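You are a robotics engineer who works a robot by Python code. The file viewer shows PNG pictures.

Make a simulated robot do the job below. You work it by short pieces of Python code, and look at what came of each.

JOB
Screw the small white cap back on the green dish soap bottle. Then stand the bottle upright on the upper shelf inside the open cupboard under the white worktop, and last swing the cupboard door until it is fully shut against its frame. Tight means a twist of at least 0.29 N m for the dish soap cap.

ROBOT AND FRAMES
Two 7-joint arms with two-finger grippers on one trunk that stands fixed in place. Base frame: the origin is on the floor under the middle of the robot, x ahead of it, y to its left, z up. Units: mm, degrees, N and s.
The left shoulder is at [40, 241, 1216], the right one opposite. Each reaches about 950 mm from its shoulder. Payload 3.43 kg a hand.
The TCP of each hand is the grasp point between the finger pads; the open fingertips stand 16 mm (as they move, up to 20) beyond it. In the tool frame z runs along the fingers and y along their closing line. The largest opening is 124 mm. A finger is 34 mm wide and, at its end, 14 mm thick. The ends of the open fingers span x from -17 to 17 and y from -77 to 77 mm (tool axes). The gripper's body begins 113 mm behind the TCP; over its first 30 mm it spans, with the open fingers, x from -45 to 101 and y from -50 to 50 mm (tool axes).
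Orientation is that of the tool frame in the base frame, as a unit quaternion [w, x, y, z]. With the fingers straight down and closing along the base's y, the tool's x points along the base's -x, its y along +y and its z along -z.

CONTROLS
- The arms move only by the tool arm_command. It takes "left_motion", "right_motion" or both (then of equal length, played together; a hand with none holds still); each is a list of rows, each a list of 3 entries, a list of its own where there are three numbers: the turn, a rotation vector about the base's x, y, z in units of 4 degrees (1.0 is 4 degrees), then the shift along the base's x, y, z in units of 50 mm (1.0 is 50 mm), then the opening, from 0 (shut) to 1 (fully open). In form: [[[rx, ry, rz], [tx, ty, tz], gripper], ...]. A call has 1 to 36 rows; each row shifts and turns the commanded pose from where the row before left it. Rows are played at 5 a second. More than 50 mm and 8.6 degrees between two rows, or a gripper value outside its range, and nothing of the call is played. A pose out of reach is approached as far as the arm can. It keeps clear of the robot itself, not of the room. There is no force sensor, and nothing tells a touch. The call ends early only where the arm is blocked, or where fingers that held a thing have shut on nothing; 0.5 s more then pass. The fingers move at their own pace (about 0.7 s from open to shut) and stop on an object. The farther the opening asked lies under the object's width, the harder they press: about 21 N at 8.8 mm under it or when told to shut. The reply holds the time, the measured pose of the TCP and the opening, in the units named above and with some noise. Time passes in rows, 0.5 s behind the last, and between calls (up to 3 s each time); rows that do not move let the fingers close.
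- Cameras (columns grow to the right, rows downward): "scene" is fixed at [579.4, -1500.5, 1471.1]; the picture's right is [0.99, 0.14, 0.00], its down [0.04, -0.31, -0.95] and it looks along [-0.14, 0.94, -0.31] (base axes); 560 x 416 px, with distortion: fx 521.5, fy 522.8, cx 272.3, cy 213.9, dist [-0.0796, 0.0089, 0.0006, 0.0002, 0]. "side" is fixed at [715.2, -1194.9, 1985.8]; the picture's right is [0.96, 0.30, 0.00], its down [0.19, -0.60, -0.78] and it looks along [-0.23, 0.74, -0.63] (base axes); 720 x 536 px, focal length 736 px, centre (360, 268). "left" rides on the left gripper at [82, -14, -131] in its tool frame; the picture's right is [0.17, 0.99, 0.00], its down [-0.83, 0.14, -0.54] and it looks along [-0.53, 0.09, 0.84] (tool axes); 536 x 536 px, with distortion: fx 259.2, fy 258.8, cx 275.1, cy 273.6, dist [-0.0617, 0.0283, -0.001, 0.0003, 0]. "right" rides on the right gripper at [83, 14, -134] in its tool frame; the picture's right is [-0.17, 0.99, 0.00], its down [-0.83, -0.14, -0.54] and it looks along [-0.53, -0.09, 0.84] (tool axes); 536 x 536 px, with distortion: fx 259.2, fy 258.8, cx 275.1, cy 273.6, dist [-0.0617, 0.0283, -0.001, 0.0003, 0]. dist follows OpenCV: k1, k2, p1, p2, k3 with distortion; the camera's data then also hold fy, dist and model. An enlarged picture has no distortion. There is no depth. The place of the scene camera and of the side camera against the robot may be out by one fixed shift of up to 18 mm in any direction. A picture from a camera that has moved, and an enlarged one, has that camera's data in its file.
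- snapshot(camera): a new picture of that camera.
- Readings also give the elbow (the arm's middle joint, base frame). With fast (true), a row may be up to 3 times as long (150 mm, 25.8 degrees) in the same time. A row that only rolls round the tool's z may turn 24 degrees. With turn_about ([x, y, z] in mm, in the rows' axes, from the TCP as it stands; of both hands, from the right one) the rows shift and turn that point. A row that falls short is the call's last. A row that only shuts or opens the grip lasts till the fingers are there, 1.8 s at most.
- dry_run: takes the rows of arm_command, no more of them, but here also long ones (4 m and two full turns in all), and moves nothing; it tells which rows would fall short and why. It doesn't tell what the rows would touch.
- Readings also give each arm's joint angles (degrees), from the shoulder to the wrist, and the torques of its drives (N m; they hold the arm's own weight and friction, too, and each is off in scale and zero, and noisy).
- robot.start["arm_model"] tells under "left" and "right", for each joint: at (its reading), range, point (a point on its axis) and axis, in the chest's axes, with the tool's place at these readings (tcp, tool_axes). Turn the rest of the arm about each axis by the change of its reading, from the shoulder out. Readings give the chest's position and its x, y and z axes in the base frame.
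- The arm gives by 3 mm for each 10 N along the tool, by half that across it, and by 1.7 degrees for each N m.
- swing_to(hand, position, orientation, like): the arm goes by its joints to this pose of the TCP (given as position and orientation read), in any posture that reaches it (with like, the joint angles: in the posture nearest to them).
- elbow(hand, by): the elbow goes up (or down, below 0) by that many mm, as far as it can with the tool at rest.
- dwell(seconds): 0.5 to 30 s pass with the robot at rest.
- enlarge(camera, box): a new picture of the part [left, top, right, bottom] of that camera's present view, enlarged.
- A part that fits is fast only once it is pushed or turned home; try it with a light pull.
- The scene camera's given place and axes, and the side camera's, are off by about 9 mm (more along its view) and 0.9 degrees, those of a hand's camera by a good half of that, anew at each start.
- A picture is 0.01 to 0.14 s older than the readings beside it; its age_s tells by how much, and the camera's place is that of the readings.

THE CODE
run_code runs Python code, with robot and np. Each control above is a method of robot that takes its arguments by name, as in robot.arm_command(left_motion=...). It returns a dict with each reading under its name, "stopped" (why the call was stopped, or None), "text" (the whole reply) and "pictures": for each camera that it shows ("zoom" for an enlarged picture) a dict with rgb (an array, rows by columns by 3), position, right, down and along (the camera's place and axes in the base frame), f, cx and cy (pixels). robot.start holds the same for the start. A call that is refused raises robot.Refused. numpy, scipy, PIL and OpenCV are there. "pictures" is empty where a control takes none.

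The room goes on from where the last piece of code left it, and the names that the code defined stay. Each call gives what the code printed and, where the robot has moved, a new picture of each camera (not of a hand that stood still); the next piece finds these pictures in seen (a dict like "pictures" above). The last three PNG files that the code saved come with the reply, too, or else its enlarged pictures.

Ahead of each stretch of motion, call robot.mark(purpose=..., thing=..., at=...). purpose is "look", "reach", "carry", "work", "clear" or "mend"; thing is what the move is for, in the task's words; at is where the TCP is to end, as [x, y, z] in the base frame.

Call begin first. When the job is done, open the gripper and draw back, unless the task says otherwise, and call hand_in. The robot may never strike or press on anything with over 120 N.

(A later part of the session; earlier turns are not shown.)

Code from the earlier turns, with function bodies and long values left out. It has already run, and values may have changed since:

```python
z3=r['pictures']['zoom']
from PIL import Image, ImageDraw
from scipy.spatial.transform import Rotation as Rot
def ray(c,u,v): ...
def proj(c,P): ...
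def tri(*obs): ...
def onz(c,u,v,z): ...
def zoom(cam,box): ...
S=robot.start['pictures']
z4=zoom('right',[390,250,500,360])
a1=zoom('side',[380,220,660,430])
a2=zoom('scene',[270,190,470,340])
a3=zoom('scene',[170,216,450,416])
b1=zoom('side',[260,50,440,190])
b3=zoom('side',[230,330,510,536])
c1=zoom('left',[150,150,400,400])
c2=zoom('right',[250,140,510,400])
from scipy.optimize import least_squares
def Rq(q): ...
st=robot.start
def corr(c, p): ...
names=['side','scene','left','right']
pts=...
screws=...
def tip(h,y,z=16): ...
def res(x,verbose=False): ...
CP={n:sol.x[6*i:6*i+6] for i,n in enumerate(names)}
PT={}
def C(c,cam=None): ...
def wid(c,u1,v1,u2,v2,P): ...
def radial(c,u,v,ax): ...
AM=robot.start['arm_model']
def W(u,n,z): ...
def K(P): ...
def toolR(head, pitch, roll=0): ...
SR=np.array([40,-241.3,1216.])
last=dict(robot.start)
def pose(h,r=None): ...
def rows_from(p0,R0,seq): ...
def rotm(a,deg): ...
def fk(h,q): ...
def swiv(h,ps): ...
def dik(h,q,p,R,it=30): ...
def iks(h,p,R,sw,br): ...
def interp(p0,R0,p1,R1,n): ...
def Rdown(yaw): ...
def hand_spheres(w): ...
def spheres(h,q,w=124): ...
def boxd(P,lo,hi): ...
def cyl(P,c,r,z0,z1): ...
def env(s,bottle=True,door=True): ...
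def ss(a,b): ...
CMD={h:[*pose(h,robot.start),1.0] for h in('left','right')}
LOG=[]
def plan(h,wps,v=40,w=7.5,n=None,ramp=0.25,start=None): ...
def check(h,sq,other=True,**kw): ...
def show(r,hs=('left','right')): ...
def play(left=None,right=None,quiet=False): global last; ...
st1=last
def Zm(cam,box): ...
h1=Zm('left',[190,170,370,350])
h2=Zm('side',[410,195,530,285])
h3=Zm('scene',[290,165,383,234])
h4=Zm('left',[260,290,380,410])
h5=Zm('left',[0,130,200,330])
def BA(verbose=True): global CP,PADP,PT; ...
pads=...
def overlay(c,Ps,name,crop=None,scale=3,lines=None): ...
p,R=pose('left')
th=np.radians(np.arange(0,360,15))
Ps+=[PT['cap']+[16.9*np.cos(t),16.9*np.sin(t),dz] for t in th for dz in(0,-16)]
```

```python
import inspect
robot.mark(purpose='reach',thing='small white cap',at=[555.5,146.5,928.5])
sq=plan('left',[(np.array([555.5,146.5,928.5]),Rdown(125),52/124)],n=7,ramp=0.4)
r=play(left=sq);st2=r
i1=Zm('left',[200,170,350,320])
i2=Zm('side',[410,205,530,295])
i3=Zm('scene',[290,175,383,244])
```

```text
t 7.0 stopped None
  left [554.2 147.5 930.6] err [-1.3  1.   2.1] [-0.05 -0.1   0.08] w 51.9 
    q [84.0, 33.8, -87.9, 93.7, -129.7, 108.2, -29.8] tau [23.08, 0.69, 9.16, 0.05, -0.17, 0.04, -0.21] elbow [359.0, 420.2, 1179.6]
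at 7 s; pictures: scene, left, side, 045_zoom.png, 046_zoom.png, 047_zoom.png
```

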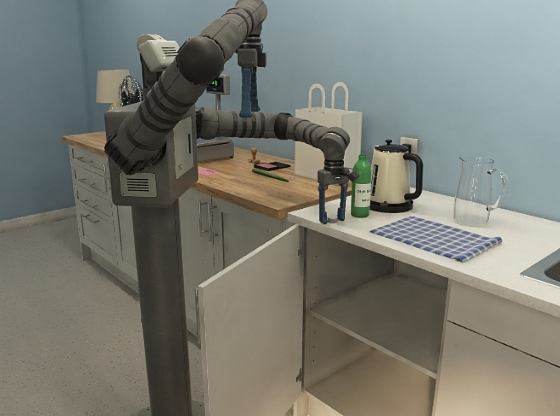

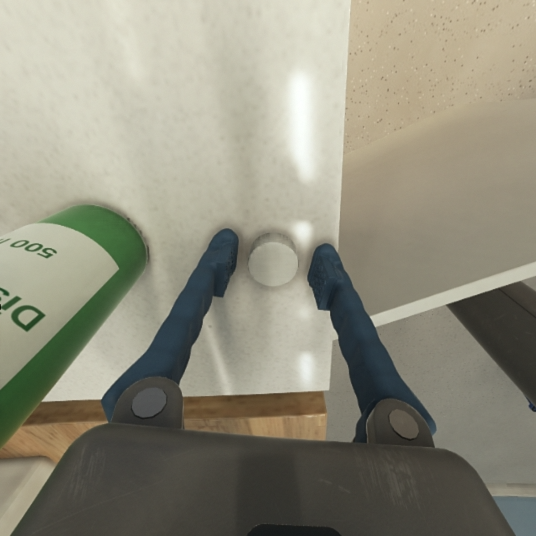

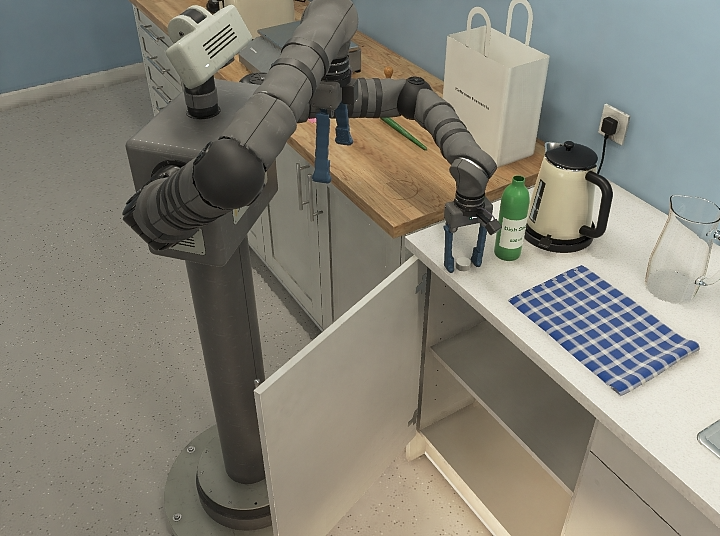

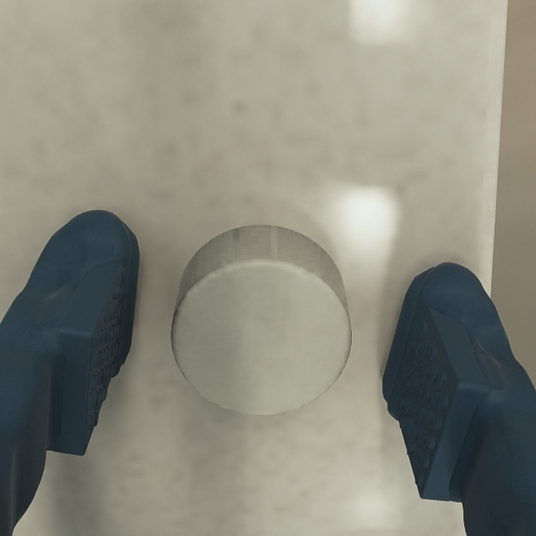

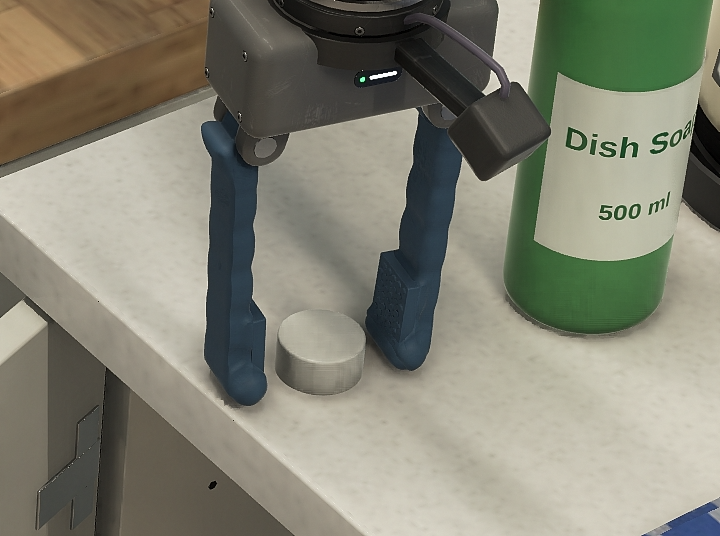

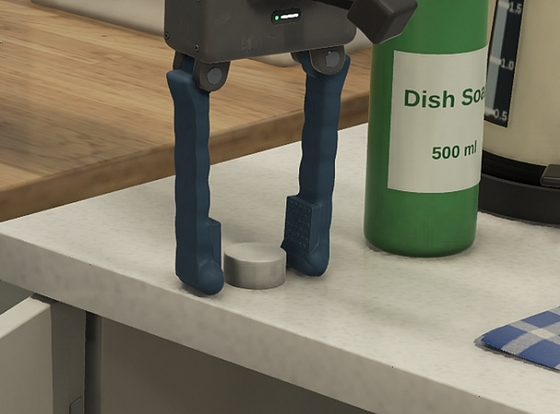

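```python
def BA(verbose=True):
    global CP,PT,PADP
    keys=list(pts)
    frames=sorted({tuple(np.round(c['position'],0)) for k in keys for c,u,v in pts[k] if c['cam'] in('left','right')})
    nf=len(frames);sts=sorted({(hd,s['time']) for c,u,v,hd,s,sx,sy in pads});ns=len(sts)
    def res(x,vb=False):
        cp={n:x[6*i:6*i+6] for i,n in enumerate(names)}
        sh=x[24:27];r,h=x[27:29];pa,pz,pz2,py,py2=x[29:34];F=x[34:34+6*nf].reshape(-1,6);D=x[34+6*nf:34+6*nf+3*ns].reshape(-1,3);P=x[34+6*nf+3*ns:].reshape(-1,3);out=[]
        def ob(c,u,v,X,sig,tag,fr=True):
            pp=cp[c['cam']];key=tuple(np.round(c['position'],0))
            if fr and key in frames: pp=pp+F[frames.index(key)]
            e=proj(corr(c,pp),X)[0]-[u,v]
            if vb and np.abs(e).max()>1.5: print(tag,c['cam'],e.round(1))
            out.extend(e/sig)
        for k,X in zip(keys,P):
            for c,u,v in pts[k]: ob(c,u,v,X,1.0,k)
        for c,u,v,a in screws: ob(c,u,v,np.array([r*np.cos(np.radians(a)),r*np.sin(np.radians(a)),h]),1.0,'screw')
        for c,u,v,hd,s,sx,sy in pads:
            w=s[hd+'_width'];p,R=pose(hd,s)
            if c['cam']!=hd: p=p+D[sts.index((hd,s['time']))]
            ob(c,u,v,p+R@np.array([sx*pa,sy*(w/2+py+(py2-py)*(w-60)/64),pz if w<100 else pz2]),1.5,'pad',fr=c['cam']!=hd)
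        for n in names:
            M=np.stack([S[n]['right'],S[n]['down'],S[n]['along']],1)
            if n in('side','scene'): out.extend(cp[n][:3]/0.6);out.extend((cp[n][3:]-M.T@sh)/[6,6,12])
            else: out.extend(cp[n][:3]/0.4);out.extend(cp[n][3:]/[3,3,6])
        out.extend(sh/9);out.extend((F/[.15,.15,.15,.7,.7,.7]).ravel());out.extend((D/.7).ravel());out.extend([py/3,py2/6,(pz+19.5)/0.7])
        return np.array(out)
    x0=np.concatenate([np.zeros(27),[143,142,11,-18,-21,0,0],np.zeros(6*nf+3*ns),np.concatenate([tri(*pts[k])[0] for k in keys])])
    sol=least_squares(res,x0,x_scale='jac',max_nfev=8);res(sol.x,verbose)
    CP={n:sol.x[6*i:6*i+6] for i,n in enumerate(names)};PADP=sol.x[29:34]
    print(CP,sol.x[24:34],sol.cost);o=34+6*nf+3*ns;print(sol.x[34:34+6*nf].reshape(-1,6),sol.x[34+6*nf:o])
    for i,k in enumerate(keys): PT[k]=sol.x[o+3*i:o+3+3*i];print(k,PT[k])
pads+=[(i1,84,455,'left',st2,-1,-1),(i1,422,498,'left',st2,-1,1),(i1,91,334,'left',st2,1,-1),(i1,459,384,'left',st2,1,1),(i2,381,253,'left',st2,-1,-1),(i2,408,290,'left',st2,1,-1),(i2,265,319,'left',st2,1,1),(i3,287,197,'left',st2,-1,-1),(i3,311,207,'left',st2,1,-1),(i3,220,222,'left',st2,1,1)]
pts['cap']=[o for o in pts['cap'] if o[0] is not h1]+[(h1,243.5,181.3),(i1,261.5,341.6)]
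BA()
def in_tool(c,h,s,u,v,zt):
    p,R=pose(h,s);o,d=ray(C(c),u,v);o=R.T@(o-p);d=R.T@d;return o+d*(zt-o[2])/d[2]
def circ(P):
    P=np.array(P)[:,:2];x=np.linalg.lstsq(np.c_[2*P,np.ones(len(P))],(P**2).sum(1),rcond=None)[0];return x[:2],2*np.sqrt(x[2]+x[0]**2+x[1]**2)
for zt in (4,6,8): print(zt,circ([in_tool(i1,'left',st2,u,v,zt) for u,v in [(171.5,335),(351.5,338),(262,260),(260,414.5)]]))
p,R=pose('left');print(R.T@(PT['cap']-p))
```

```text
cap side [0.7 1.6]
handle scene [2.2 0.1]
wood right [ 1.9 -0.3]
pad left [ 2.1 -3.2]
pad left [ 5.4 -3.6]
pad left [ 3.8 -5.5]
pad left [ 5.7 -3.6]
pad scene [0.2 2.6]
pad left [ 3.4 -0.2]
pad left [-3.9  3.4]
pad left [-5.3  2.1]
pad left [-2.9  4.2]
pad left [-5.8  3.9]
{'side': array([  0.04,   0.31,   0.4 ,  -6.02,   8.74, -10.95]), 'scene': array([ 0.39,  0.36,  0.18,  1.63, 10.39, -6.47]), 'left': array([  0.34,   0.1 ,   0.29,  -0.37,   2.56, -16.22]), 'right': array([ 0.03,  0.35, -0.08,  6.23,  4.81,  3.57])} [ -0.04  -7.91  -4.8  143.38 137.46  12.25 -19.19 -21.76   3.01  -6.09] 104.28087575243502
[[ 0.02 -0.03  0.12  0.55 -0.25  0.06]
 [ 0.   -0.   -0.01 -0.08  0.29  0.2 ]
 [ 0.14  0.09 -0.09 -0.03 -0.24 -0.14]
 [-0.01 -0.05 -0.   -0.32  0.06 -0.  ]] [-0.58 -0.16 -0.   -0.19 -0.08  0.66 -0.11 -0.42 -0.3   0.59  0.12 -0.14]
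cap [555.56 147.01 924.65]
mouth [ 647.23  226.28 1119.83]
corner [397.05 224.03 908.69]
dto [ 222.2  -318.68  873.8 ]
dti [ 238.01 -324.94  873.97]
handle [ 202.4  -263.48  838.7 ]
pen [361.49 643.05 913.51]
wood [359.56 257.64 907.57]
cloth [674.2   54.28 911.54]
a [ 517.71  648.56 1068.66]
dhi [437.72 189.71 873.69]
lb [627.95 199.98 949.31]
lt [ 627.72  199.99 1028.99]
4 (array([ 2.55, -0.54]), np.float64(34.02255907030367))
6 (array([ 1.39, -0.36]), np.float64(34.47779876909937))
8 (array([ 0.22, -0.17]), np.float64(34.93303846789507))
[ 1.18 -0.83  5.95]
at 7 s; pictures: none, as the robot has not moved
```

```python
def mount(c,h,s):
    p,R=pose(h,s);return R.T@(np.array(c['position'])-p),R.T@np.stack([c['right'],c['down'],c['along']],1)
for c,s in [(S['left'],st),(z3,st),(st1['pictures']['left'],st1),(h1,st1),(h4,st1),(st2['pictures']['left'],st2),(i1,st2),(seen['left'],st2)]:
    m_=mount(c,'left',s);print(c['position'],m_[0],np.round(m_[1].ravel()*100,2))
print(mount(S['right'],'right',st))
r=robot.snapshot(camera='left');print(r['text'],r['pictures']['left']['position'])
```

```text
Traceback (most recent call last):
  File "code27", line 4, in <module>
    for c,s in [(S['left'],st),(z3,st),(st1['pictures']['left'],st1),(h1,st1),(h4,st1),(st2['pictures']['left'],st2),(i1,st2),(seen['left'],st2)]:
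                                        ~~~~~~~~~~~~~~~^^^^^^^^
KeyError: 'left'
at 7 s; pictures: none, as the robot has not moved
```

```python
for c,s in [(S['left'],st),(z3,st),(h1,st1),(h4,st1),(i1,st2)]:
    m_=mount(c,'left',s);print(c['position'],m_[0],np.round(m_[1].ravel()*100,2))
print(mount(S['right'],'right',st))
r=robot.snapshot(camera='left');print(r['text'],r['pictures']['left']['position'],r.keys())
```

```text
[ 232.9  115.  1448.1] [  82.34  -13.73 -131.41] [ 16.61 -82.96 -53.32  98.62  14.07   8.82   0.18 -54.05  84.13]
[ 232.9  115.  1448.1] [  82.34  -13.73 -131.41] [ 16.61 -82.96 -53.32  98.62  14.07   8.82   0.18 -54.05  84.13]
[ 610.4   87.5 1115.8] [  80.39  -13.36 -129.62] [ 16.19 -83.09 -53.23  98.69  13.7    8.64   0.12 -53.93  84.21]
[ 610.4   87.5 1115.8] [  80.39  -13.36 -129.62] [ 16.19 -83.09 -53.23  98.69  13.7    8.64   0.12 -53.93  84.21]
[ 612.2   86.8 1061.2] [  83.24  -12.71 -130.44] [ 16.44 -83.   -53.3   98.64  13.79   8.95  -0.07 -54.04  84.14]
(array([  81.19,   13.95, -132.5 ]), array([[-0.17, -0.83, -0.53],
       [ 0.99, -0.14, -0.09],
       [-0.  , -0.54,  0.84]]))
taken [ 612.2   86.8 1061.2] dict_keys(['stopped', 'text', 'taken', 'pictures'])
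at 7 s; pictures: none, as the robot has not moved
```

```python
def orth(M): u,s,vt=np.linalg.svd(M);return u@vt
Ml=orth(sum(mount(c,'left',s)[1] for c,s in [(z3,st),(h1,st1),(i1,st2)]))
MT={'left':(np.array([82,-13.8,-130.8]),Ml),'right':(np.array([82.8,13.9,-133.8]),np.diag([1,-1,1])@Ml@np.diag([-1,1,1]))}
def cam_state(c,h,s):
    M=orth(np.stack([c['right'],c['down'],c['along']],1));R=M@MT[h][1].T;p=np.array(c['position'])-R@MT[h][0]
    o=dict(s);o[h+'_position']=p;q=Rot.from_matrix(R).as_quat();o[h+'_orientation']=[q[3],*q[:3]];return o
s0=cam_state(S['right'],'right',cam_state(z3,'left',st));s1=cam_state(h1,'left',st1);s2=cam_state(i1,'left',st2)
print(s0['right_position'],s0['left_position'],s1['left_position'],s2['left_position'])
mp={st['time']:s0,st1['time']:s1,st2['time']:s2}
pads=[(c,u,v,hd,mp[s['time']],sx,sy) for c,u,v,hd,s,sx,sy in pads]
BA()
for zt in (4,6,8): print(zt,circ([in_tool(i1,'left',s2,u,v,zt) for u,v in [(171.5,335),(351.5,338),(262,260),(260,414.5)]]))
p,R=pose('left',s2);print(R.T@(PT['cap']-p),PT['cap']-p)
```

```text
[ 327.25  -94.59 1303.42] [ 314.31  130.69 1317.15] [551.66 147.35 985.45] [553.82 145.75 930.28]
cap side [0.7 1.6]
handle scene [2.2 0.1]
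wood right [ 2.  -0.2]
pad left [0.4 1.6]
pad scene [-0.1  3. ]
{'side': array([ 0.1 ,  0.25,  0.42, -4.28, 11.03, -7.04]), 'scene': array([ 0.43,  0.33,  0.22,  2.36, 12.19, -2.73]), 'left': array([  0.38,   0.11,   0.3 ,   0.34,   2.39, -14.7 ]), 'right': array([ 0.05,  0.34, -0.09,  5.84,  4.76,  5.22])} [  0.78  -6.84  -7.16 143.04 139.68  12.18 -19.23 -20.76   2.84  -6.27] 39.74742373485363
[[ 0.04 -0.06  0.1   0.07 -0.28  0.22]
 [ 0.04  0.04 -0.02  0.26 -0.02  0.11]
 [ 0.09  0.08 -0.08 -0.21 -0.25 -0.41]
 [-0.03 -0.07 -0.   -0.47  0.18  0.  ]] [-0.17 -0.33 -0.63  0.22 -0.41  0.47 -0.23 -0.03 -0.12 -0.16  0.2   0.46]
cap [554.92 146.88 923.94]
mouth [ 646.63  226.1  1118.59]
corner [396.74 223.81 908.07]
dto [ 222.42 -318.11  873.31]
dti [ 238.2  -324.35  873.46]
handle [ 202.61 -262.99  838.32]
pen [361.12 641.23 913.56]
wood [359.32 257.38 906.95]
cloth [673.38  54.42 910.69]
a [ 517.06  646.89 1068.05]
dhi [437.24 189.45 873.23]
lb [627.18 199.78 948.48]
lt [ 626.99  199.81 1027.98]
4 (array([ 1.54, -1.13]), np.float64(33.75954624942236))
6 (array([ 0.38, -0.95]), np.float64(34.21433298628721))
8 (array([-0.79, -0.77]), np.float64(34.66911972315206))
[-0.31 -1.56  6.34] [ 1.1   1.14 -6.34]
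at 7 s; pictures: none, as the robot has not moved
```

```python
Pc=CMD['left'][0]+[0.8,0.6,-1.2]
robot.mark(purpose='reach',thing='small white cap',at=Pc.tolist())
r=play(left=[(Pc,Rdown(125),44/124),(Pc,Rdown(125),0.0)]);st3=r
j1=Zm('left',[200,170,350,320])
j3=Zm('scene',[290,175,383,244])
print(cam_state(j1,'left',r)['left_position'])
B=np.array([646.6,226.1,908.])
sq=plan('left',[(Pc+[0,0,60],Rdown(150),0),(Pc+[8,6,185],Rdown(225),0),(B+[-38,-33,258],Rdown(295),0),(B+[0,0,256],Rdown(340),0)],v=40,w=8.3,ramp=0.2)
rows=check('left',sq);print(robot.dry_run(left_motion=rows)['text'])
print(np.array([[np.hypot(*(p-B)[:2]),p[2]] for p,R,g in sq]).round().T)
```

```text
t 8.3 stopped None
  left [555.  148.1 928.1] err [-1.3  1.   0.8] [ 0.26 -0.   -0.03] w 34.4 
    q [84.0, 33.7, -88.0, 93.3, -129.8, 108.0, -30.0] tau [20.67, 1.32, 8.65, 0.35, 0.05, -0.12, -0.19] elbow [361.0, 418.2, 1184.2]
[554.57 147.21 928.34]
left 33 rows; step 17.8 8.1 {'top': 0, 'shelf': 380, 'wallL': 112, 'wallR': 363, 'door': 106, 'kettle': 31, 'bottle': 34, 'arm': 225} q [  96.   25.  -66.   60. -167.  157.  126.]
every row is in reach
[[ 120.  120.  120.  120.  120.  120.  120.  120.  120.  120.  120.  119.  117.  115.  112.  108.  104.   98.   92.   85.   77.   69.   61.   52.   43.   34.
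    25.   17.   11.    6.    3.    1.    0.]
 [ 929.  933.  941.  952.  965.  981.  999. 1016. 1031. 1046. 1060. 1073. 1085. 1096. 1107. 1116. 1126. 1134. 1142. 1148. 1154. 1159. 1163. 1166. 1167. 1168.
  1167. 1167. 1166. 1165. 1164. 1164. 1164.]]
at 8 s; pictures: scene, left, side, 051_zoom.png, 052_zoom.png
```

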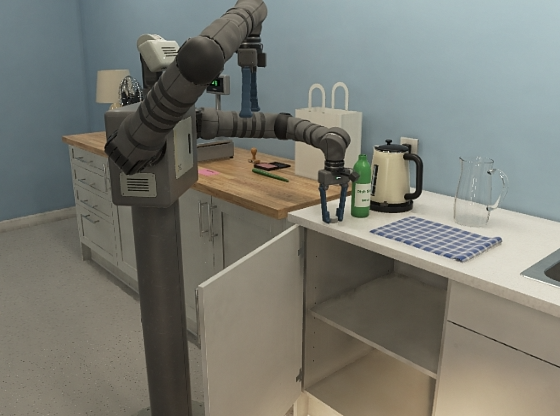

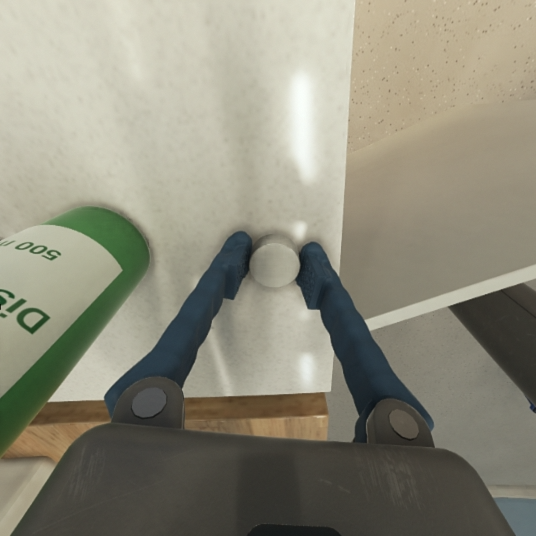

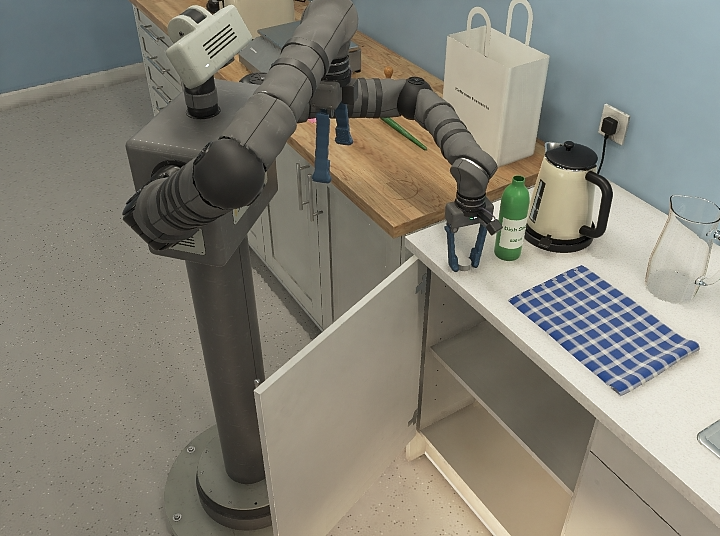

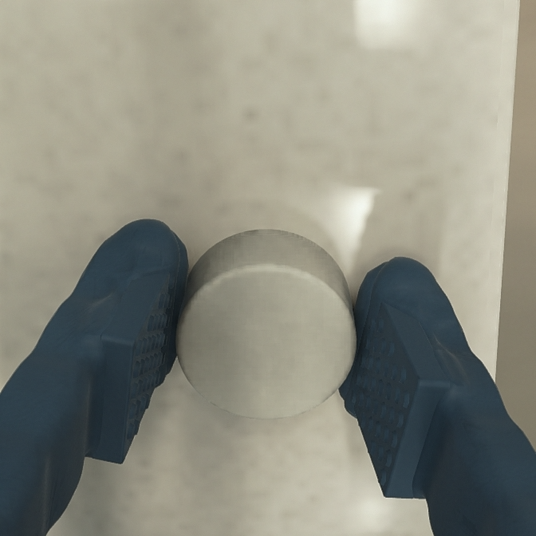

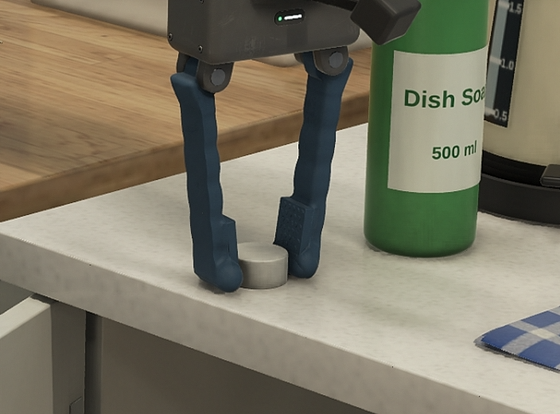

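```python
robot.mark(purpose='carry',thing='small white cap',at=(B+[0,0,256]).tolist())
r=play(left=sq);st4=r;print(r['text'].split('\n')[-3:])
k1=Zm('left',[190,150,360,320])
k2=Zm('side',[460,110,580,200])
k3=Zm('scene',[316,110,409,179])
s4=cam_state(k1,'left',r);print(s4['left_position'])
```

```text
t 15.4 stopped None
  left [ 645.6  227.  1163.5] err [-1.   0.9 -0.5] [-0.17 -0.32 -0.04] w 34.4 
    q [103.9, 27.3, -82.2, 60.7, -138.7, 138.5, 142.0] tau [25.4, 0.08, 7.83, -0.69, -0.07, 0.12, -0.19] elbow [370.6, 381.5, 1302.9]
["left joints allow a turn about the tool's z of: [320.0, -40.0]", 'chest position: [-0.1, -0.4, 1216.2]', 'chest axes: [[1.0, 0.0, 0.0], [0.0, 1.0, 0.0], [0.0, 0.0, 1.0]]']
[ 646.47  225.88 1163.84]
at 15 s; pictures: scene, left, side, 056_zoom.png, 057_zoom.png, 058_zoom.png
```

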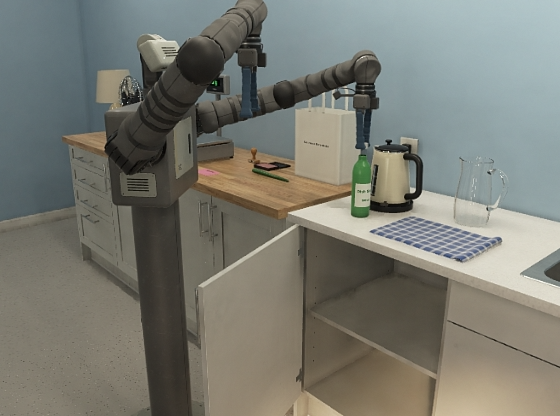

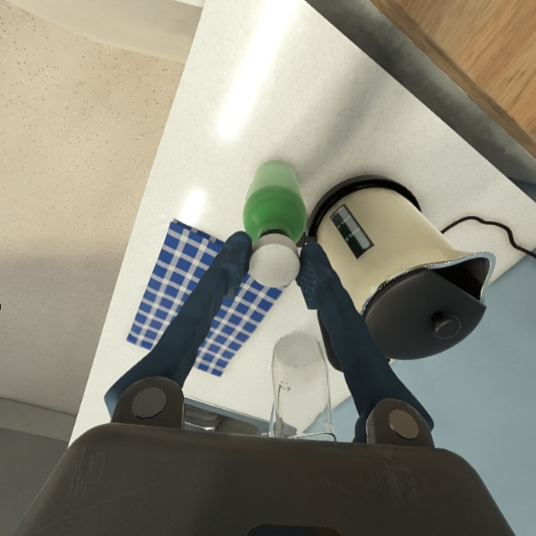

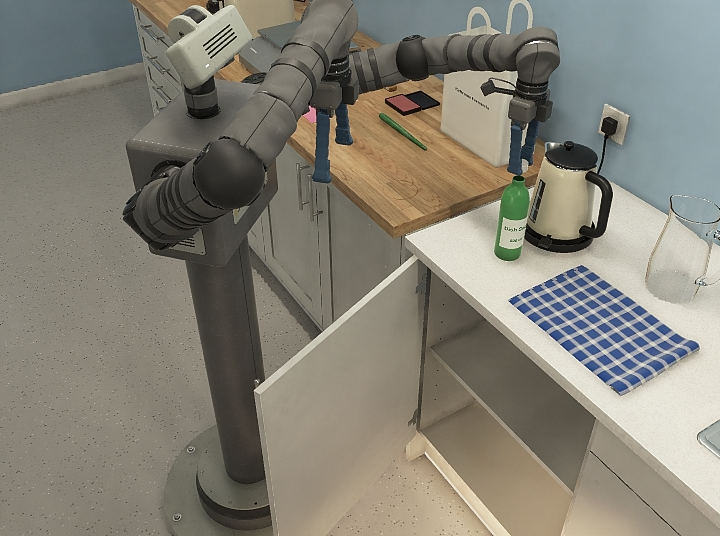

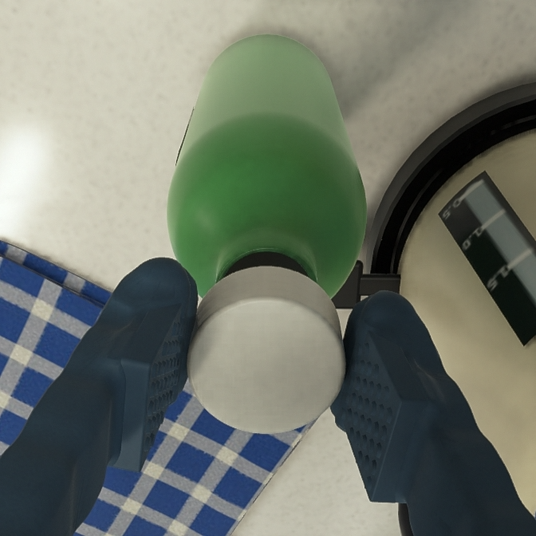

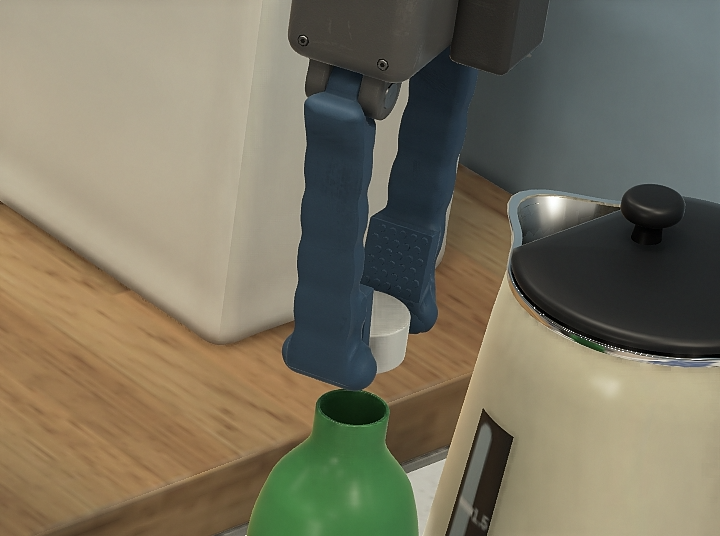

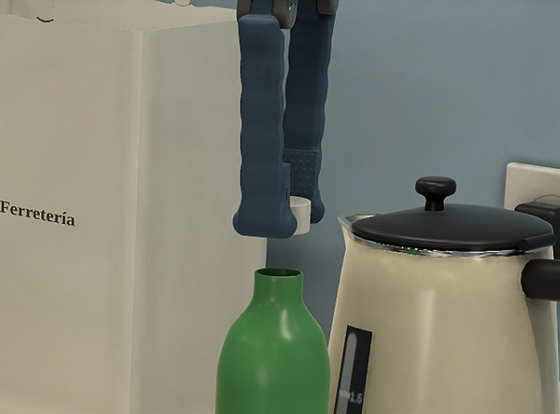

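```python
ZT=908.
E=np.array([onz(C(a1),67,42,ZT),onz(C(a1),626,535,ZT),onz(C(c2),0,467,ZT),onz(C(c1),45,347,ZT)])
print([np.degrees(np.arctan2(*(e-PT['corner'])[[1,0]])) for e in E[1:]])
O=PT['corner']*[1,1,0]
print('shelf',K(tri((C(a1),133,325),(C(a2),109,324),(C(b3),516,51))[0]),K(tri((C(c2),73,299),(C(c1),99,275))[0]),K(tri((C(b3),488,264),(C(a3),267,348))[0]))
dvec=(PT['dti']-PT['dhi']);dvec[2]=0;dvec/=np.linalg.norm(dvec);dn=np.array([-dvec[1],dvec[0],0])
for pitch in (25,30,35):
  for u,n in ((230,140),(270,135),(300,130)):
    P=W(u,n,528+132);head=np.degrees(np.arctan2(*(P-SR)[[1,0]]))
    for dh in (0,8):
      o=[]
      for sw in (60,90,120):
        q=iks('right',P,toolR(head+dh,pitch),sw,-1)
        if q is None: o.append(None);continue
        e=env(spheres('right',q,63),bottle=False);o.append((e['top'],e['door'],q[3:].round().tolist()))
      print(pitch,u,n,round(head+dh),o)
sL=spheres('left',last['left_joint angles'],34)
for P,hd in [(np.array([530,70,1120]),30),(np.array([525,85,1125]),33),(np.array([540,40,1110]),30)]:
    qg=iks('right',P,toolR(hd,30),95,-1);print(P.round(),qg.round())
    print([ss(spheres('right',np.array(AM['right']['at'])*(1-t)+qg*t),sL) for t in np.linspace(0,1,13)])
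```

```text
[np.float64(-41.334574183858805), np.float64(-41.548307485498135), np.float64(-41.13268152340249)]
shelf [ 44.61  71.79 526.55] [608.98  83.53 510.28] [ 45.24  54.96 178.62]
25 230 140 34 [(88, -27, [27.0, -62.0, -17.0, 129.0]), (88, -2, [27.0, -43.0, -24.0, 144.0]), (85, 6, [27.0, -25.0, -30.0, 159.0])]
25 230 140 42 [(91, -15, [24.0, -116.0, -10.0, 174.0]), (91, 7, [24.0, -79.0, -17.0, 170.0]), (89, 20, [24.0, -54.0, -24.0, 178.0])]
25 270 135 31 [(89, -17, [19.0, -76.0, -16.0, 143.0]), (89, 2, [19.0, -52.0, -21.0, 151.0]), (87, 13, [19.0, -31.0, -26.0, 163.0])]
25 270 135 39 [(92, -7, [10.0, -142.0, -15.0, -157.0]), (92, 3, [10.0, -105.0, -18.0, -163.0]), (92, 10, [10.0, -74.0, -21.0, -163.0])]
25 300 130 29 [None, None, None]
25 300 130 37 [None, None, None]
30 230 140 34 [(67, -15, [31.0, -29.0, -16.0, 96.0]), (67, 12, [31.0, -24.0, -21.0, 123.0]), (65, 21, [31.0, -14.0, -26.0, 146.0])]
30 230 140 42 [(70, -3, [29.0, -39.0, -4.0, 94.0]), (70, 24, [29.0, -54.0, -11.0, 142.0]), (69, 36, [29.0, -44.0, -19.0, 165.0])]
30 270 135 31 [(68, -4, [26.0, -35.0, -14.0, 101.0]), (68, 21, [26.0, -28.0, -19.0, 126.0]), (67, 33, [26.0, -17.0, -22.0, 148.0])]
30 270 135 39 [(72, 7, [23.0, -94.0, -2.0, 148.0]), (72, 30, [23.0, -70.0, -9.0, 158.0]), (72, 45, [23.0, -53.0, -16.0, 174.0])]
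30 300 130 29 [(69, 4, [21.0, -45.0, -11.0, 110.0]), (69, 24, [21.0, -34.0, -16.0, 131.0]), (69, 37, [21.0, -21.0, -19.0, 150.0])]
30 300 130 37 [(74, 15, [15.0, -156.0, -5.0, -148.0]), (74, 29, [15.0, -101.0, -9.0, -171.0]), (74, 40, [15.0, -71.0, -14.0, -169.0])]
35 230 140 34 [(46, -3, [33.0, -2.0, -19.0, 71.0]), (46, 24, [33.0, -2.0, -20.0, 102.0]), (46, 31, [33.0, -1.0, -21.0, 131.0])]
35 230 140 42 [(49, 8, [31.0, 24.0, -10.0, 35.0]), (49, 37, [31.0, -9.0, -9.0, 97.0]), (49, 47, [31.0, -29.0, -13.0, 148.0])]
35 270 135 31 [(47, 8, [28.0, -3.0, -16.0, 70.0]), (47, 36, [28.0, -3.0, -17.0, 101.0]), (47, 46, [28.0, -1.0, -18.0, 130.0])]
35 270 135 39 [(51, 18, [26.0, 35.0, -7.0, 23.0]), (51, 44, [26.0, -13.0, -6.0, 99.0]), (51, 58, [26.0, -38.0, -10.0, 156.0])]
35 300 130 29 [(49, 17, [23.0, -4.0, -13.0, 70.0]), (49, 40, [23.0, -4.0, -14.0, 101.0]), (49, 52, [23.0, -2.0, -15.0, 130.0])]
35 300 130 37 [(54, 26, [20.0, 58.0, -5.0, -2.0]), (53, 46, [20.0, -30.0, -2.0, 115.0]), (53, 60, [20.0, -57.0, -7.0, 173.0])]
[ 530   70 1120] [ 97.  25. -92. 127.  61. -86. 108.]
[304, 262, 217, 178, 151, 134, 123, 112, 108, 66, 60, 107, 129]
[ 525   85 1125] [ 97.  24. -92. 126.  61. -83. 105.]
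[304, 262, 216, 177, 149, 132, 121, 109, 104, 65, 56, 94, 129]
[ 540   40 1110] [ 97.  30. -94. 128.  58. -82. 105.]
[304, 266, 224, 189, 165, 145, 140, 131, 117, 79, 75, 130, 140]
at 15 s; pictures: none, as the robot has not moved
```

```python
def qw(R): q=Rot.from_matrix(R).as_quat();return [float(q[3]),*map(float,q[:3])]
GH=132
Rg=toolR(42,35);Pg=B+[0,0,GH]
Ppre=np.array([530,95,1135.]);Rpre=toolR(40,35)
qg=iks('right',Ppre,Rpre,100,-1);print(qg.round())
cl=[ss(spheres('right',np.array(AM['right']['at'])*(1-t)+qg*t),sL) for t in np.linspace(0,1,25)];print(cl)
qq=iks('right',Pg,Rg,100,-1);print(qq.round(),[ss(spheres('right',qq,63),spheres('left',iks('left',B+[0,0,217],Rdown(y),90,1),48)) for y in (20,60,100,130,170,220,310)],env(spheres('right',qq,95)))
if min(cl)>35:
    robot.mark(purpose='reach',thing='green dish soap bottle',at=Pg.tolist())
    r=robot.swing_to(hand='right',position=Ppre.tolist(),orientation=qw(Rpre),like=qg.tolist());last=r;LOG.append(r)
    CMD['right']=[Ppre,Rpre,1.0];show(r)
```

```text
[104.  25. -94. 121.  69. -69.  92.]
[304, 285, 263, 241, 220, 200, 183, 168, 156, 147, 140, 134, 130, 123, 117, 112, 107, 89, 62, 50, 42, 51, 74, 106, 128]
[  93.    2. -100.   83.   60.  -50.   75.] [29, 30, 25, 24, 25, 34, 24] {'top': 110, 'shelf': 490, 'wallL': 164, 'wallR': 377, 'door': 173, 'kettle': 43, 'bottle': 9}
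t 20.6 stopped None
  left [ 645.7  226.7 1163.7] err [-0.9  0.6 -0.3] [-0.04 -0.23 -0.04] w 34.4 
    q [104.0, 27.3, -82.2, 60.6, -138.7, 138.5, 142.0] tau [26.2, -0.17, 7.88, -0.96, 0.0, 0.16, -0.25] elbow [370.6, 381.5, 1302.9]
  right [ 531.3   94.6 1134.4] err [ 1.3 -0.4 -0.6] [-0.03 -0.16  0.16] w 124.2 
    q [103.2, 25.1, -93.2, 121.0, 69.4, -69.9, 91.0] tau [18.44, 1.99, 11.52, -2.52, -0.8, 0.09, 0.31] elbow [374.8, -371.3, 1290.5]
at 21 s; pictures: scene, right, side
```

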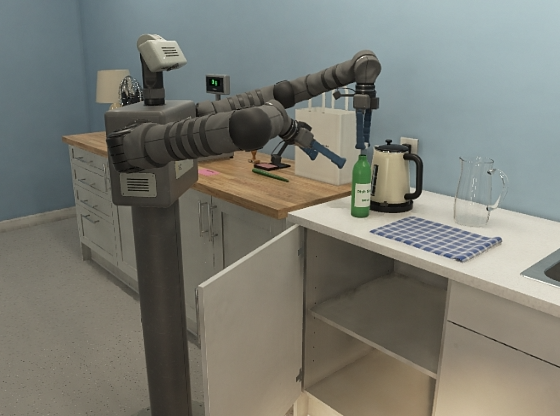

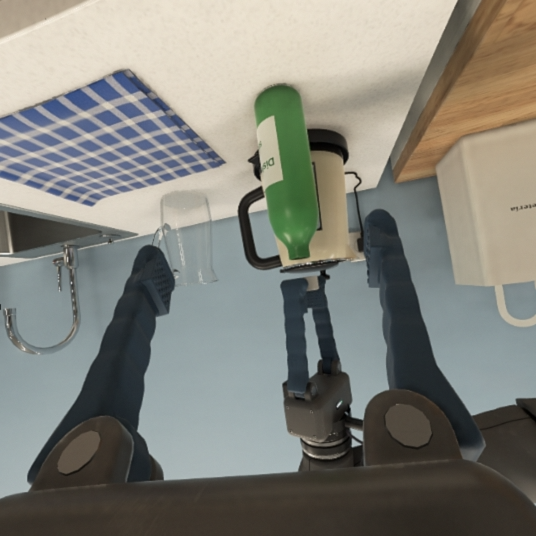

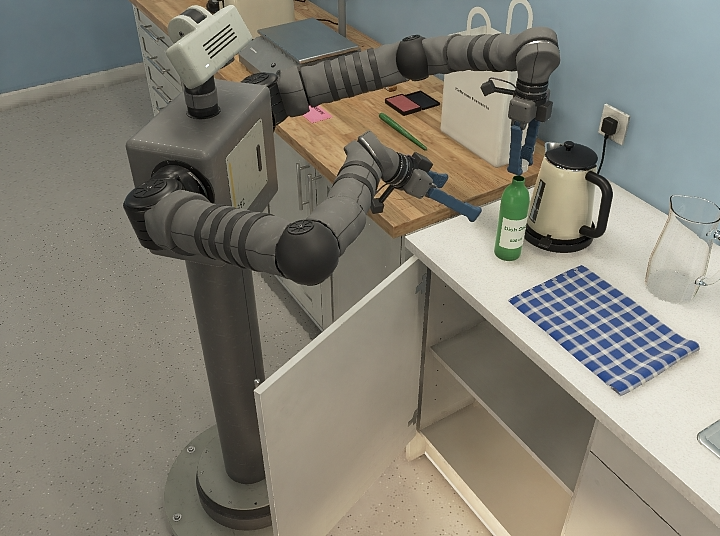

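```python
st5=last
l1=Zm('right',[250,215,350,315])
l2=Zm('right',[180,70,400,290])
s5=cam_state(l1,'right',last);print(s5['right_position'])
print(proj(C(l1),PT['mouth']),proj(C(l2),[PT['lb'],PT['lt']]))
sq=plan('right',[(Pg-75*Rg[:,2],Rg,105/124),(Pg,Rg,88/124)],v=22,ramp=0.35)
rows=check('right',sq);print(robot.dry_run(right_motion=rows)['text'])
# both arms: grip, screw, leave, carry
Lq=[(B+[0,0,256],Rdown(340),0)]*2+[(B+[0,0,216],Rdown(y),0.4) for y in range(340,20,-30)]+[(B+[0,0,290],Rdown(40),.5),(np.array([400,400,1250]),Rdown(40),.5)]
Rq_=[(Pg-75*Rg[:,2],Rg,.8)]+[(Pg,Rg,.5)]*(len(Lq)-1)
ex=[(W(200,150,1080),toolR(40,35),.5),(W(330,-80,1070),toolR(28,35),.5),(W(390,-90,850),toolR(24,35),.5),(W(380,-60,690),toolR(24,35),.5),(W(330,40,675),toolR(28,35),.5),(W(280,137,675),toolR(32,35),.5),(W(280,137,655),toolR(32,35),.5)]
Rq_+=ex;Lq+=[Lq[-1]]*len(ex)
print(robot.dry_run(left_motion=rows_from(*CMD['left'][:2],Lq),right_motion=rows_from(*CMD['right'][:2],Rq_))['text'])
```

```text
[ 531.27   93.69 1134.64]
[[273.8  229.47]] [[231.14 112.83]
 [253.3  270.21]]
right 15 rows; step 20.6 0.3 {'top': 110, 'shelf': 490, 'wallL': 166, 'wallR': 380, 'door': 173, 'kettle': 43, 'bottle': 5, 'arm': 38} q [ 91.   3. -97.  83.  60. -52.  73.]
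every row is in reach
every row is in reach
at 21 s; pictures: scene, side, 062_zoom.png, 063_zoom.png
```

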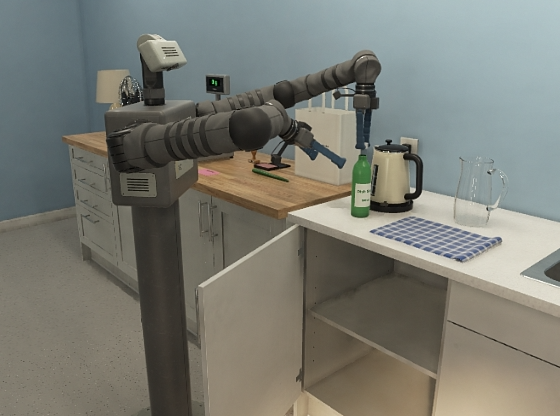

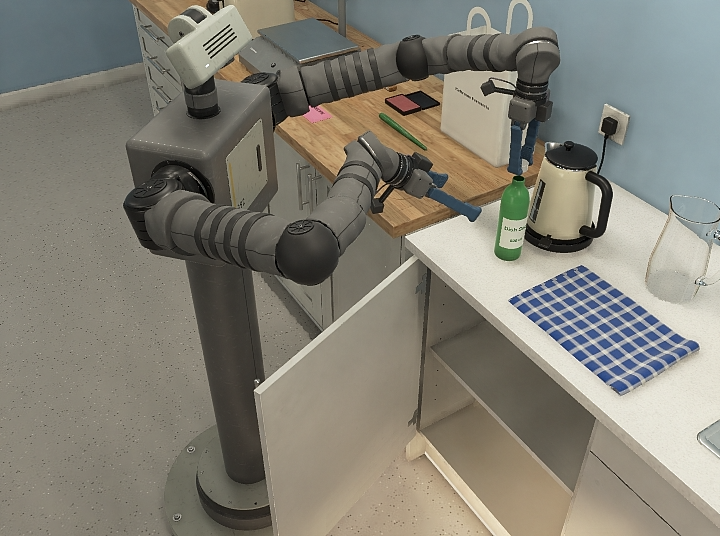

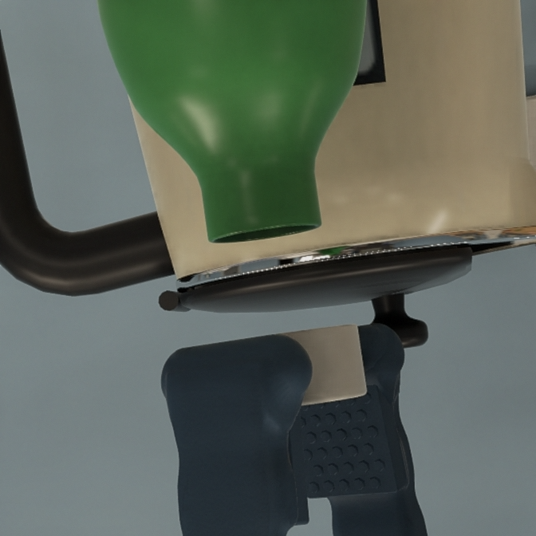

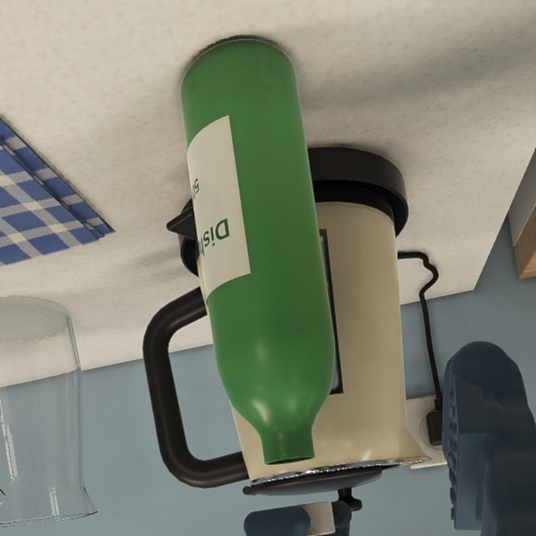

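```python
pts['mouth']+=[(l1,265,233),(k2,352,408),(k3,279,272)];pts['lb']+=[(l2,229,115)];pts['lt']+=[(l2,250,273)]
pads+=[(l1,394,491,'left',s4,1,1),(l1,308,498,'left',s4,-1,1),(l2,450,529,'right',s5,-1,1)]
BA()
B=np.array([*PT['mouth'][:2],ZT]);Pg=B+[0,0,GH]
if np.linalg.norm(B[:2]-[646.6,226.1])<2:
    sq=plan('right',[(Pg-75*Rg[:,2],Rg,108/124),(Pg,Rg,90/124)],v=24,ramp=0.35)
    robot.mark(purpose='reach',thing='green dish soap bottle',at=Pg.tolist())
    r=play(right=sq);st6=r
    m1=Zm('right',[120,150,440,470]);s6=cam_state(m1,'right',r);print(s6['right_position'],Pg)
```

```text
cap side [0.7 1.6]
handle scene [2.2 0.1]
wood right [ 2.  -0.2]
pad left [0.3 1.7]
pad scene [-0.1  2.9]
pad right [-2.7  0.3]
pad right [2.3 0.4]
{'side': array([ 0.09,  0.24,  0.43, -4.19, 10.47, -6.66]), 'scene': array([ 0.43,  0.34,  0.23,  2.2 , 11.97, -1.79]), 'left': array([  0.39,   0.13,   0.31,   0.29,   2.54, -14.6 ]), 'right': array([ 0.11,  0.39, -0.12,  6.45,  5.03,  5.3 ])} [  0.64  -6.35  -7.05 143.   140.04  12.12 -19.42 -20.94   2.79  -6.36] 45.97286616224579
[[ 0.04 -0.07  0.1  -0.   -0.22  0.31]
 [-0.   -0.03  0.02  0.01 -0.01  0.24]
 [ 0.08  0.09 -0.06  0.33 -0.31 -0.13]
 [ 0.09  0.08 -0.07 -0.24 -0.31 -0.52]
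 [-0.02 -0.06 -0.   -0.45  0.15  0.  ]] [-0.07 -0.32 -0.65  0.25 -0.42  0.43 -0.21 -0.04 -0.15 -0.07  0.11  0.42 -0.07  0.24  0.49 -0.    0.    0.  ]
cap [554.92 146.84 924.13]
mouth [ 646.67  225.77 1118.54]
corner [396.86 223.68 908.3 ]
dto [ 222.51 -317.87  873.61]
dti [ 238.28 -324.12  873.76]
handle [ 202.7  -262.79  838.63]
pen [361.29 640.89 913.77]
wood [359.46 257.23 907.17]
cloth [673.29  54.35 910.89]
a [ 517.18  646.49 1068.17]
dhi [437.32 189.28 873.53]
lb [627.12 199.75 948.58]
lt [ 626.93  199.56 1028.26]
t 23.9 stopped None
  right [ 647.2  225.6 1040.3] err [ 0.53 -0.17  0.3 ] [-0.02 -0.11 -0.03] w 89.3 
    q [90.7, 2.9, -96.6, 82.7, 60.1, -52.4, 73.2] tau [23.08, 1.11, 11.84, -1.01, -0.77, 0.34, 0.32] elbow [408.4, -231.7, 1218.5]
[ 646.87  223.66 1039.66] [ 646.67  225.77 1040.  ]
at 24 s; pictures: scene, right, side, 068_zoom.png
```

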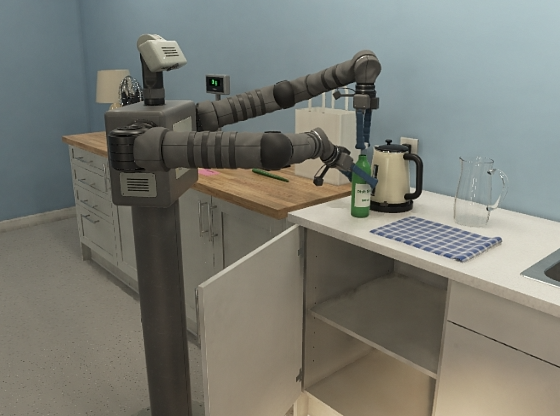

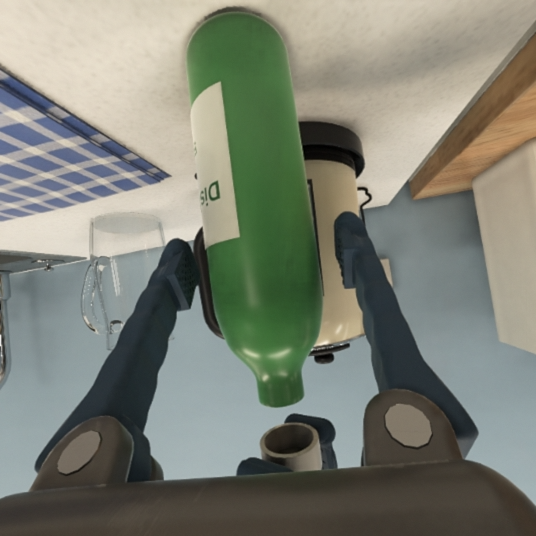

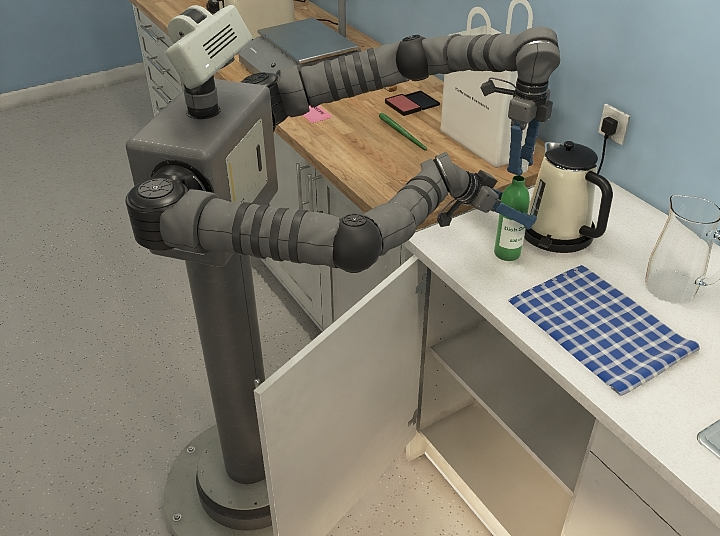

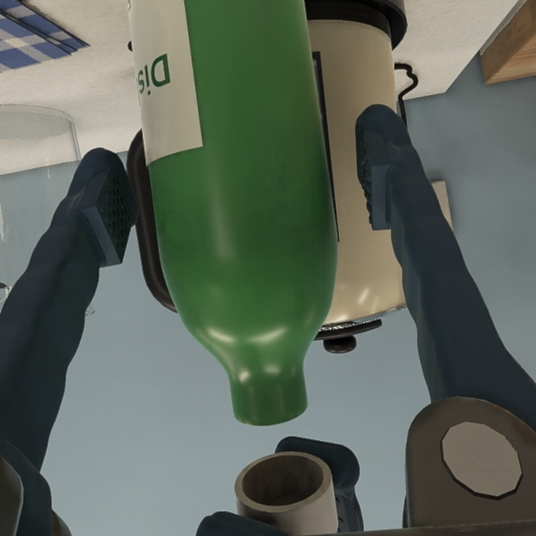

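```python
pp=[in_tool(m1,'right',s6,u,v,-20) for u,v in [(120,264),(373,229),(96,206),(372,166)]];print(np.array(pp),np.mean(pp,0))
def green_edges(c,rows):
    im=np.array(c['rgb']).astype(float);g=(im[...,1]-np.maximum(im[...,0],im[...,2]))/(im[...,1]+10)>0.13;o=[]
    for v in rows:
        idx=np.where(g[v])[0];o.append((idx.min()-.5,idx.max()+.5,v))
    return o
def axis_from(c,edges,rad):
    o=C(c)['position'];A=[];Bb=[]
    for u1,u2,v in edges:
        A.append(np.arctan2(*ray(C(c),u1,v)[1][[1,0]]));Bb.append(np.arctan2(*ray(C(c),u2,v)[1][[1,0]]))
    a,b=np.median(A),np.median(Bb);d=rad/np.sin(abs(a-b)/2);return o[:2]+d*np.array([np.cos((a+b)/2),np.sin((a+b)/2)])
ed=green_edges(m1,range(170,230,10));print(ed)
ax=axis_from(m1,ed,31.6);p,R=pose('right',s6);print(ax,R.T@(np.array([*ax,p[2]])-p))
```

```text
[[-11.96 -43.48 -20.  ]
 [-11.15  43.71 -20.  ]
 [ 12.21 -42.93 -20.  ]
 [ 12.41  43.76 -20.  ]] [  0.38   0.27 -20.  ]
[(np.float64(147.5), np.float64(327.5), 170), (np.float64(148.5), np.float64(328.5), 180), (np.float64(149.5), np.float64(331.5), 190), (np.float64(150.5), np.float64(330.5), 200), (np.float64(124.5), np.float64(331.5), 210), (np.float64(121.5), np.float64(333.5), 220)]
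[645.84 223.5 ] [ 0.5   0.56 -0.72]
at 24 s; pictures: none, as the robot has not moved
```

```python
r=play(right=[(Pg,Rg,68/124),(Pg,Rg,0)]);st7=r;show(r,['left'])
n1=Zm('right',[220,350,350,480]);s7=cam_state(n1,'right',r)
n2=Zm('left',[220,190,330,300]);s7=cam_state(n2,'left',s7)
n3=Zm('scene',[316,120,409,189])
print(s7['right_position'],s7['left_position'])
```

```text
t 25.4 stopped None
  right [ 646.9  225.9 1040.3] err [0.23 0.13 0.3 ] [-0.11 -0.15 -0.08] w 61.8 
    q [90.7, 2.8, -96.6, 82.7, 60.1, -52.6, 73.2] tau [23.02, 1.23, 11.78, -1.33, -0.72, 0.27, 0.3] elbow [405.3, -231.3, 1215.2]
t 25.4 stopped None
  left [ 645.7  226.8 1163.7] err [-0.9  0.7 -0.3] [-0.04 -0.23 -0.04] w 34.4 
    q [104.0, 27.3, -82.2, 60.6, -138.7, 138.5, 142.0] tau [25.64, -0.65, 7.67, -0.66, 0.02, 0.17, -0.25] elbow [370.6, 381.5, 1302.9]
[ 646.57  223.96 1039.61] [ 646.56  225.68 1164.03]
at 25 s; pictures: scene, right, side, 071_zoom.png, 072_zoom.png, 073_zoom.png
```

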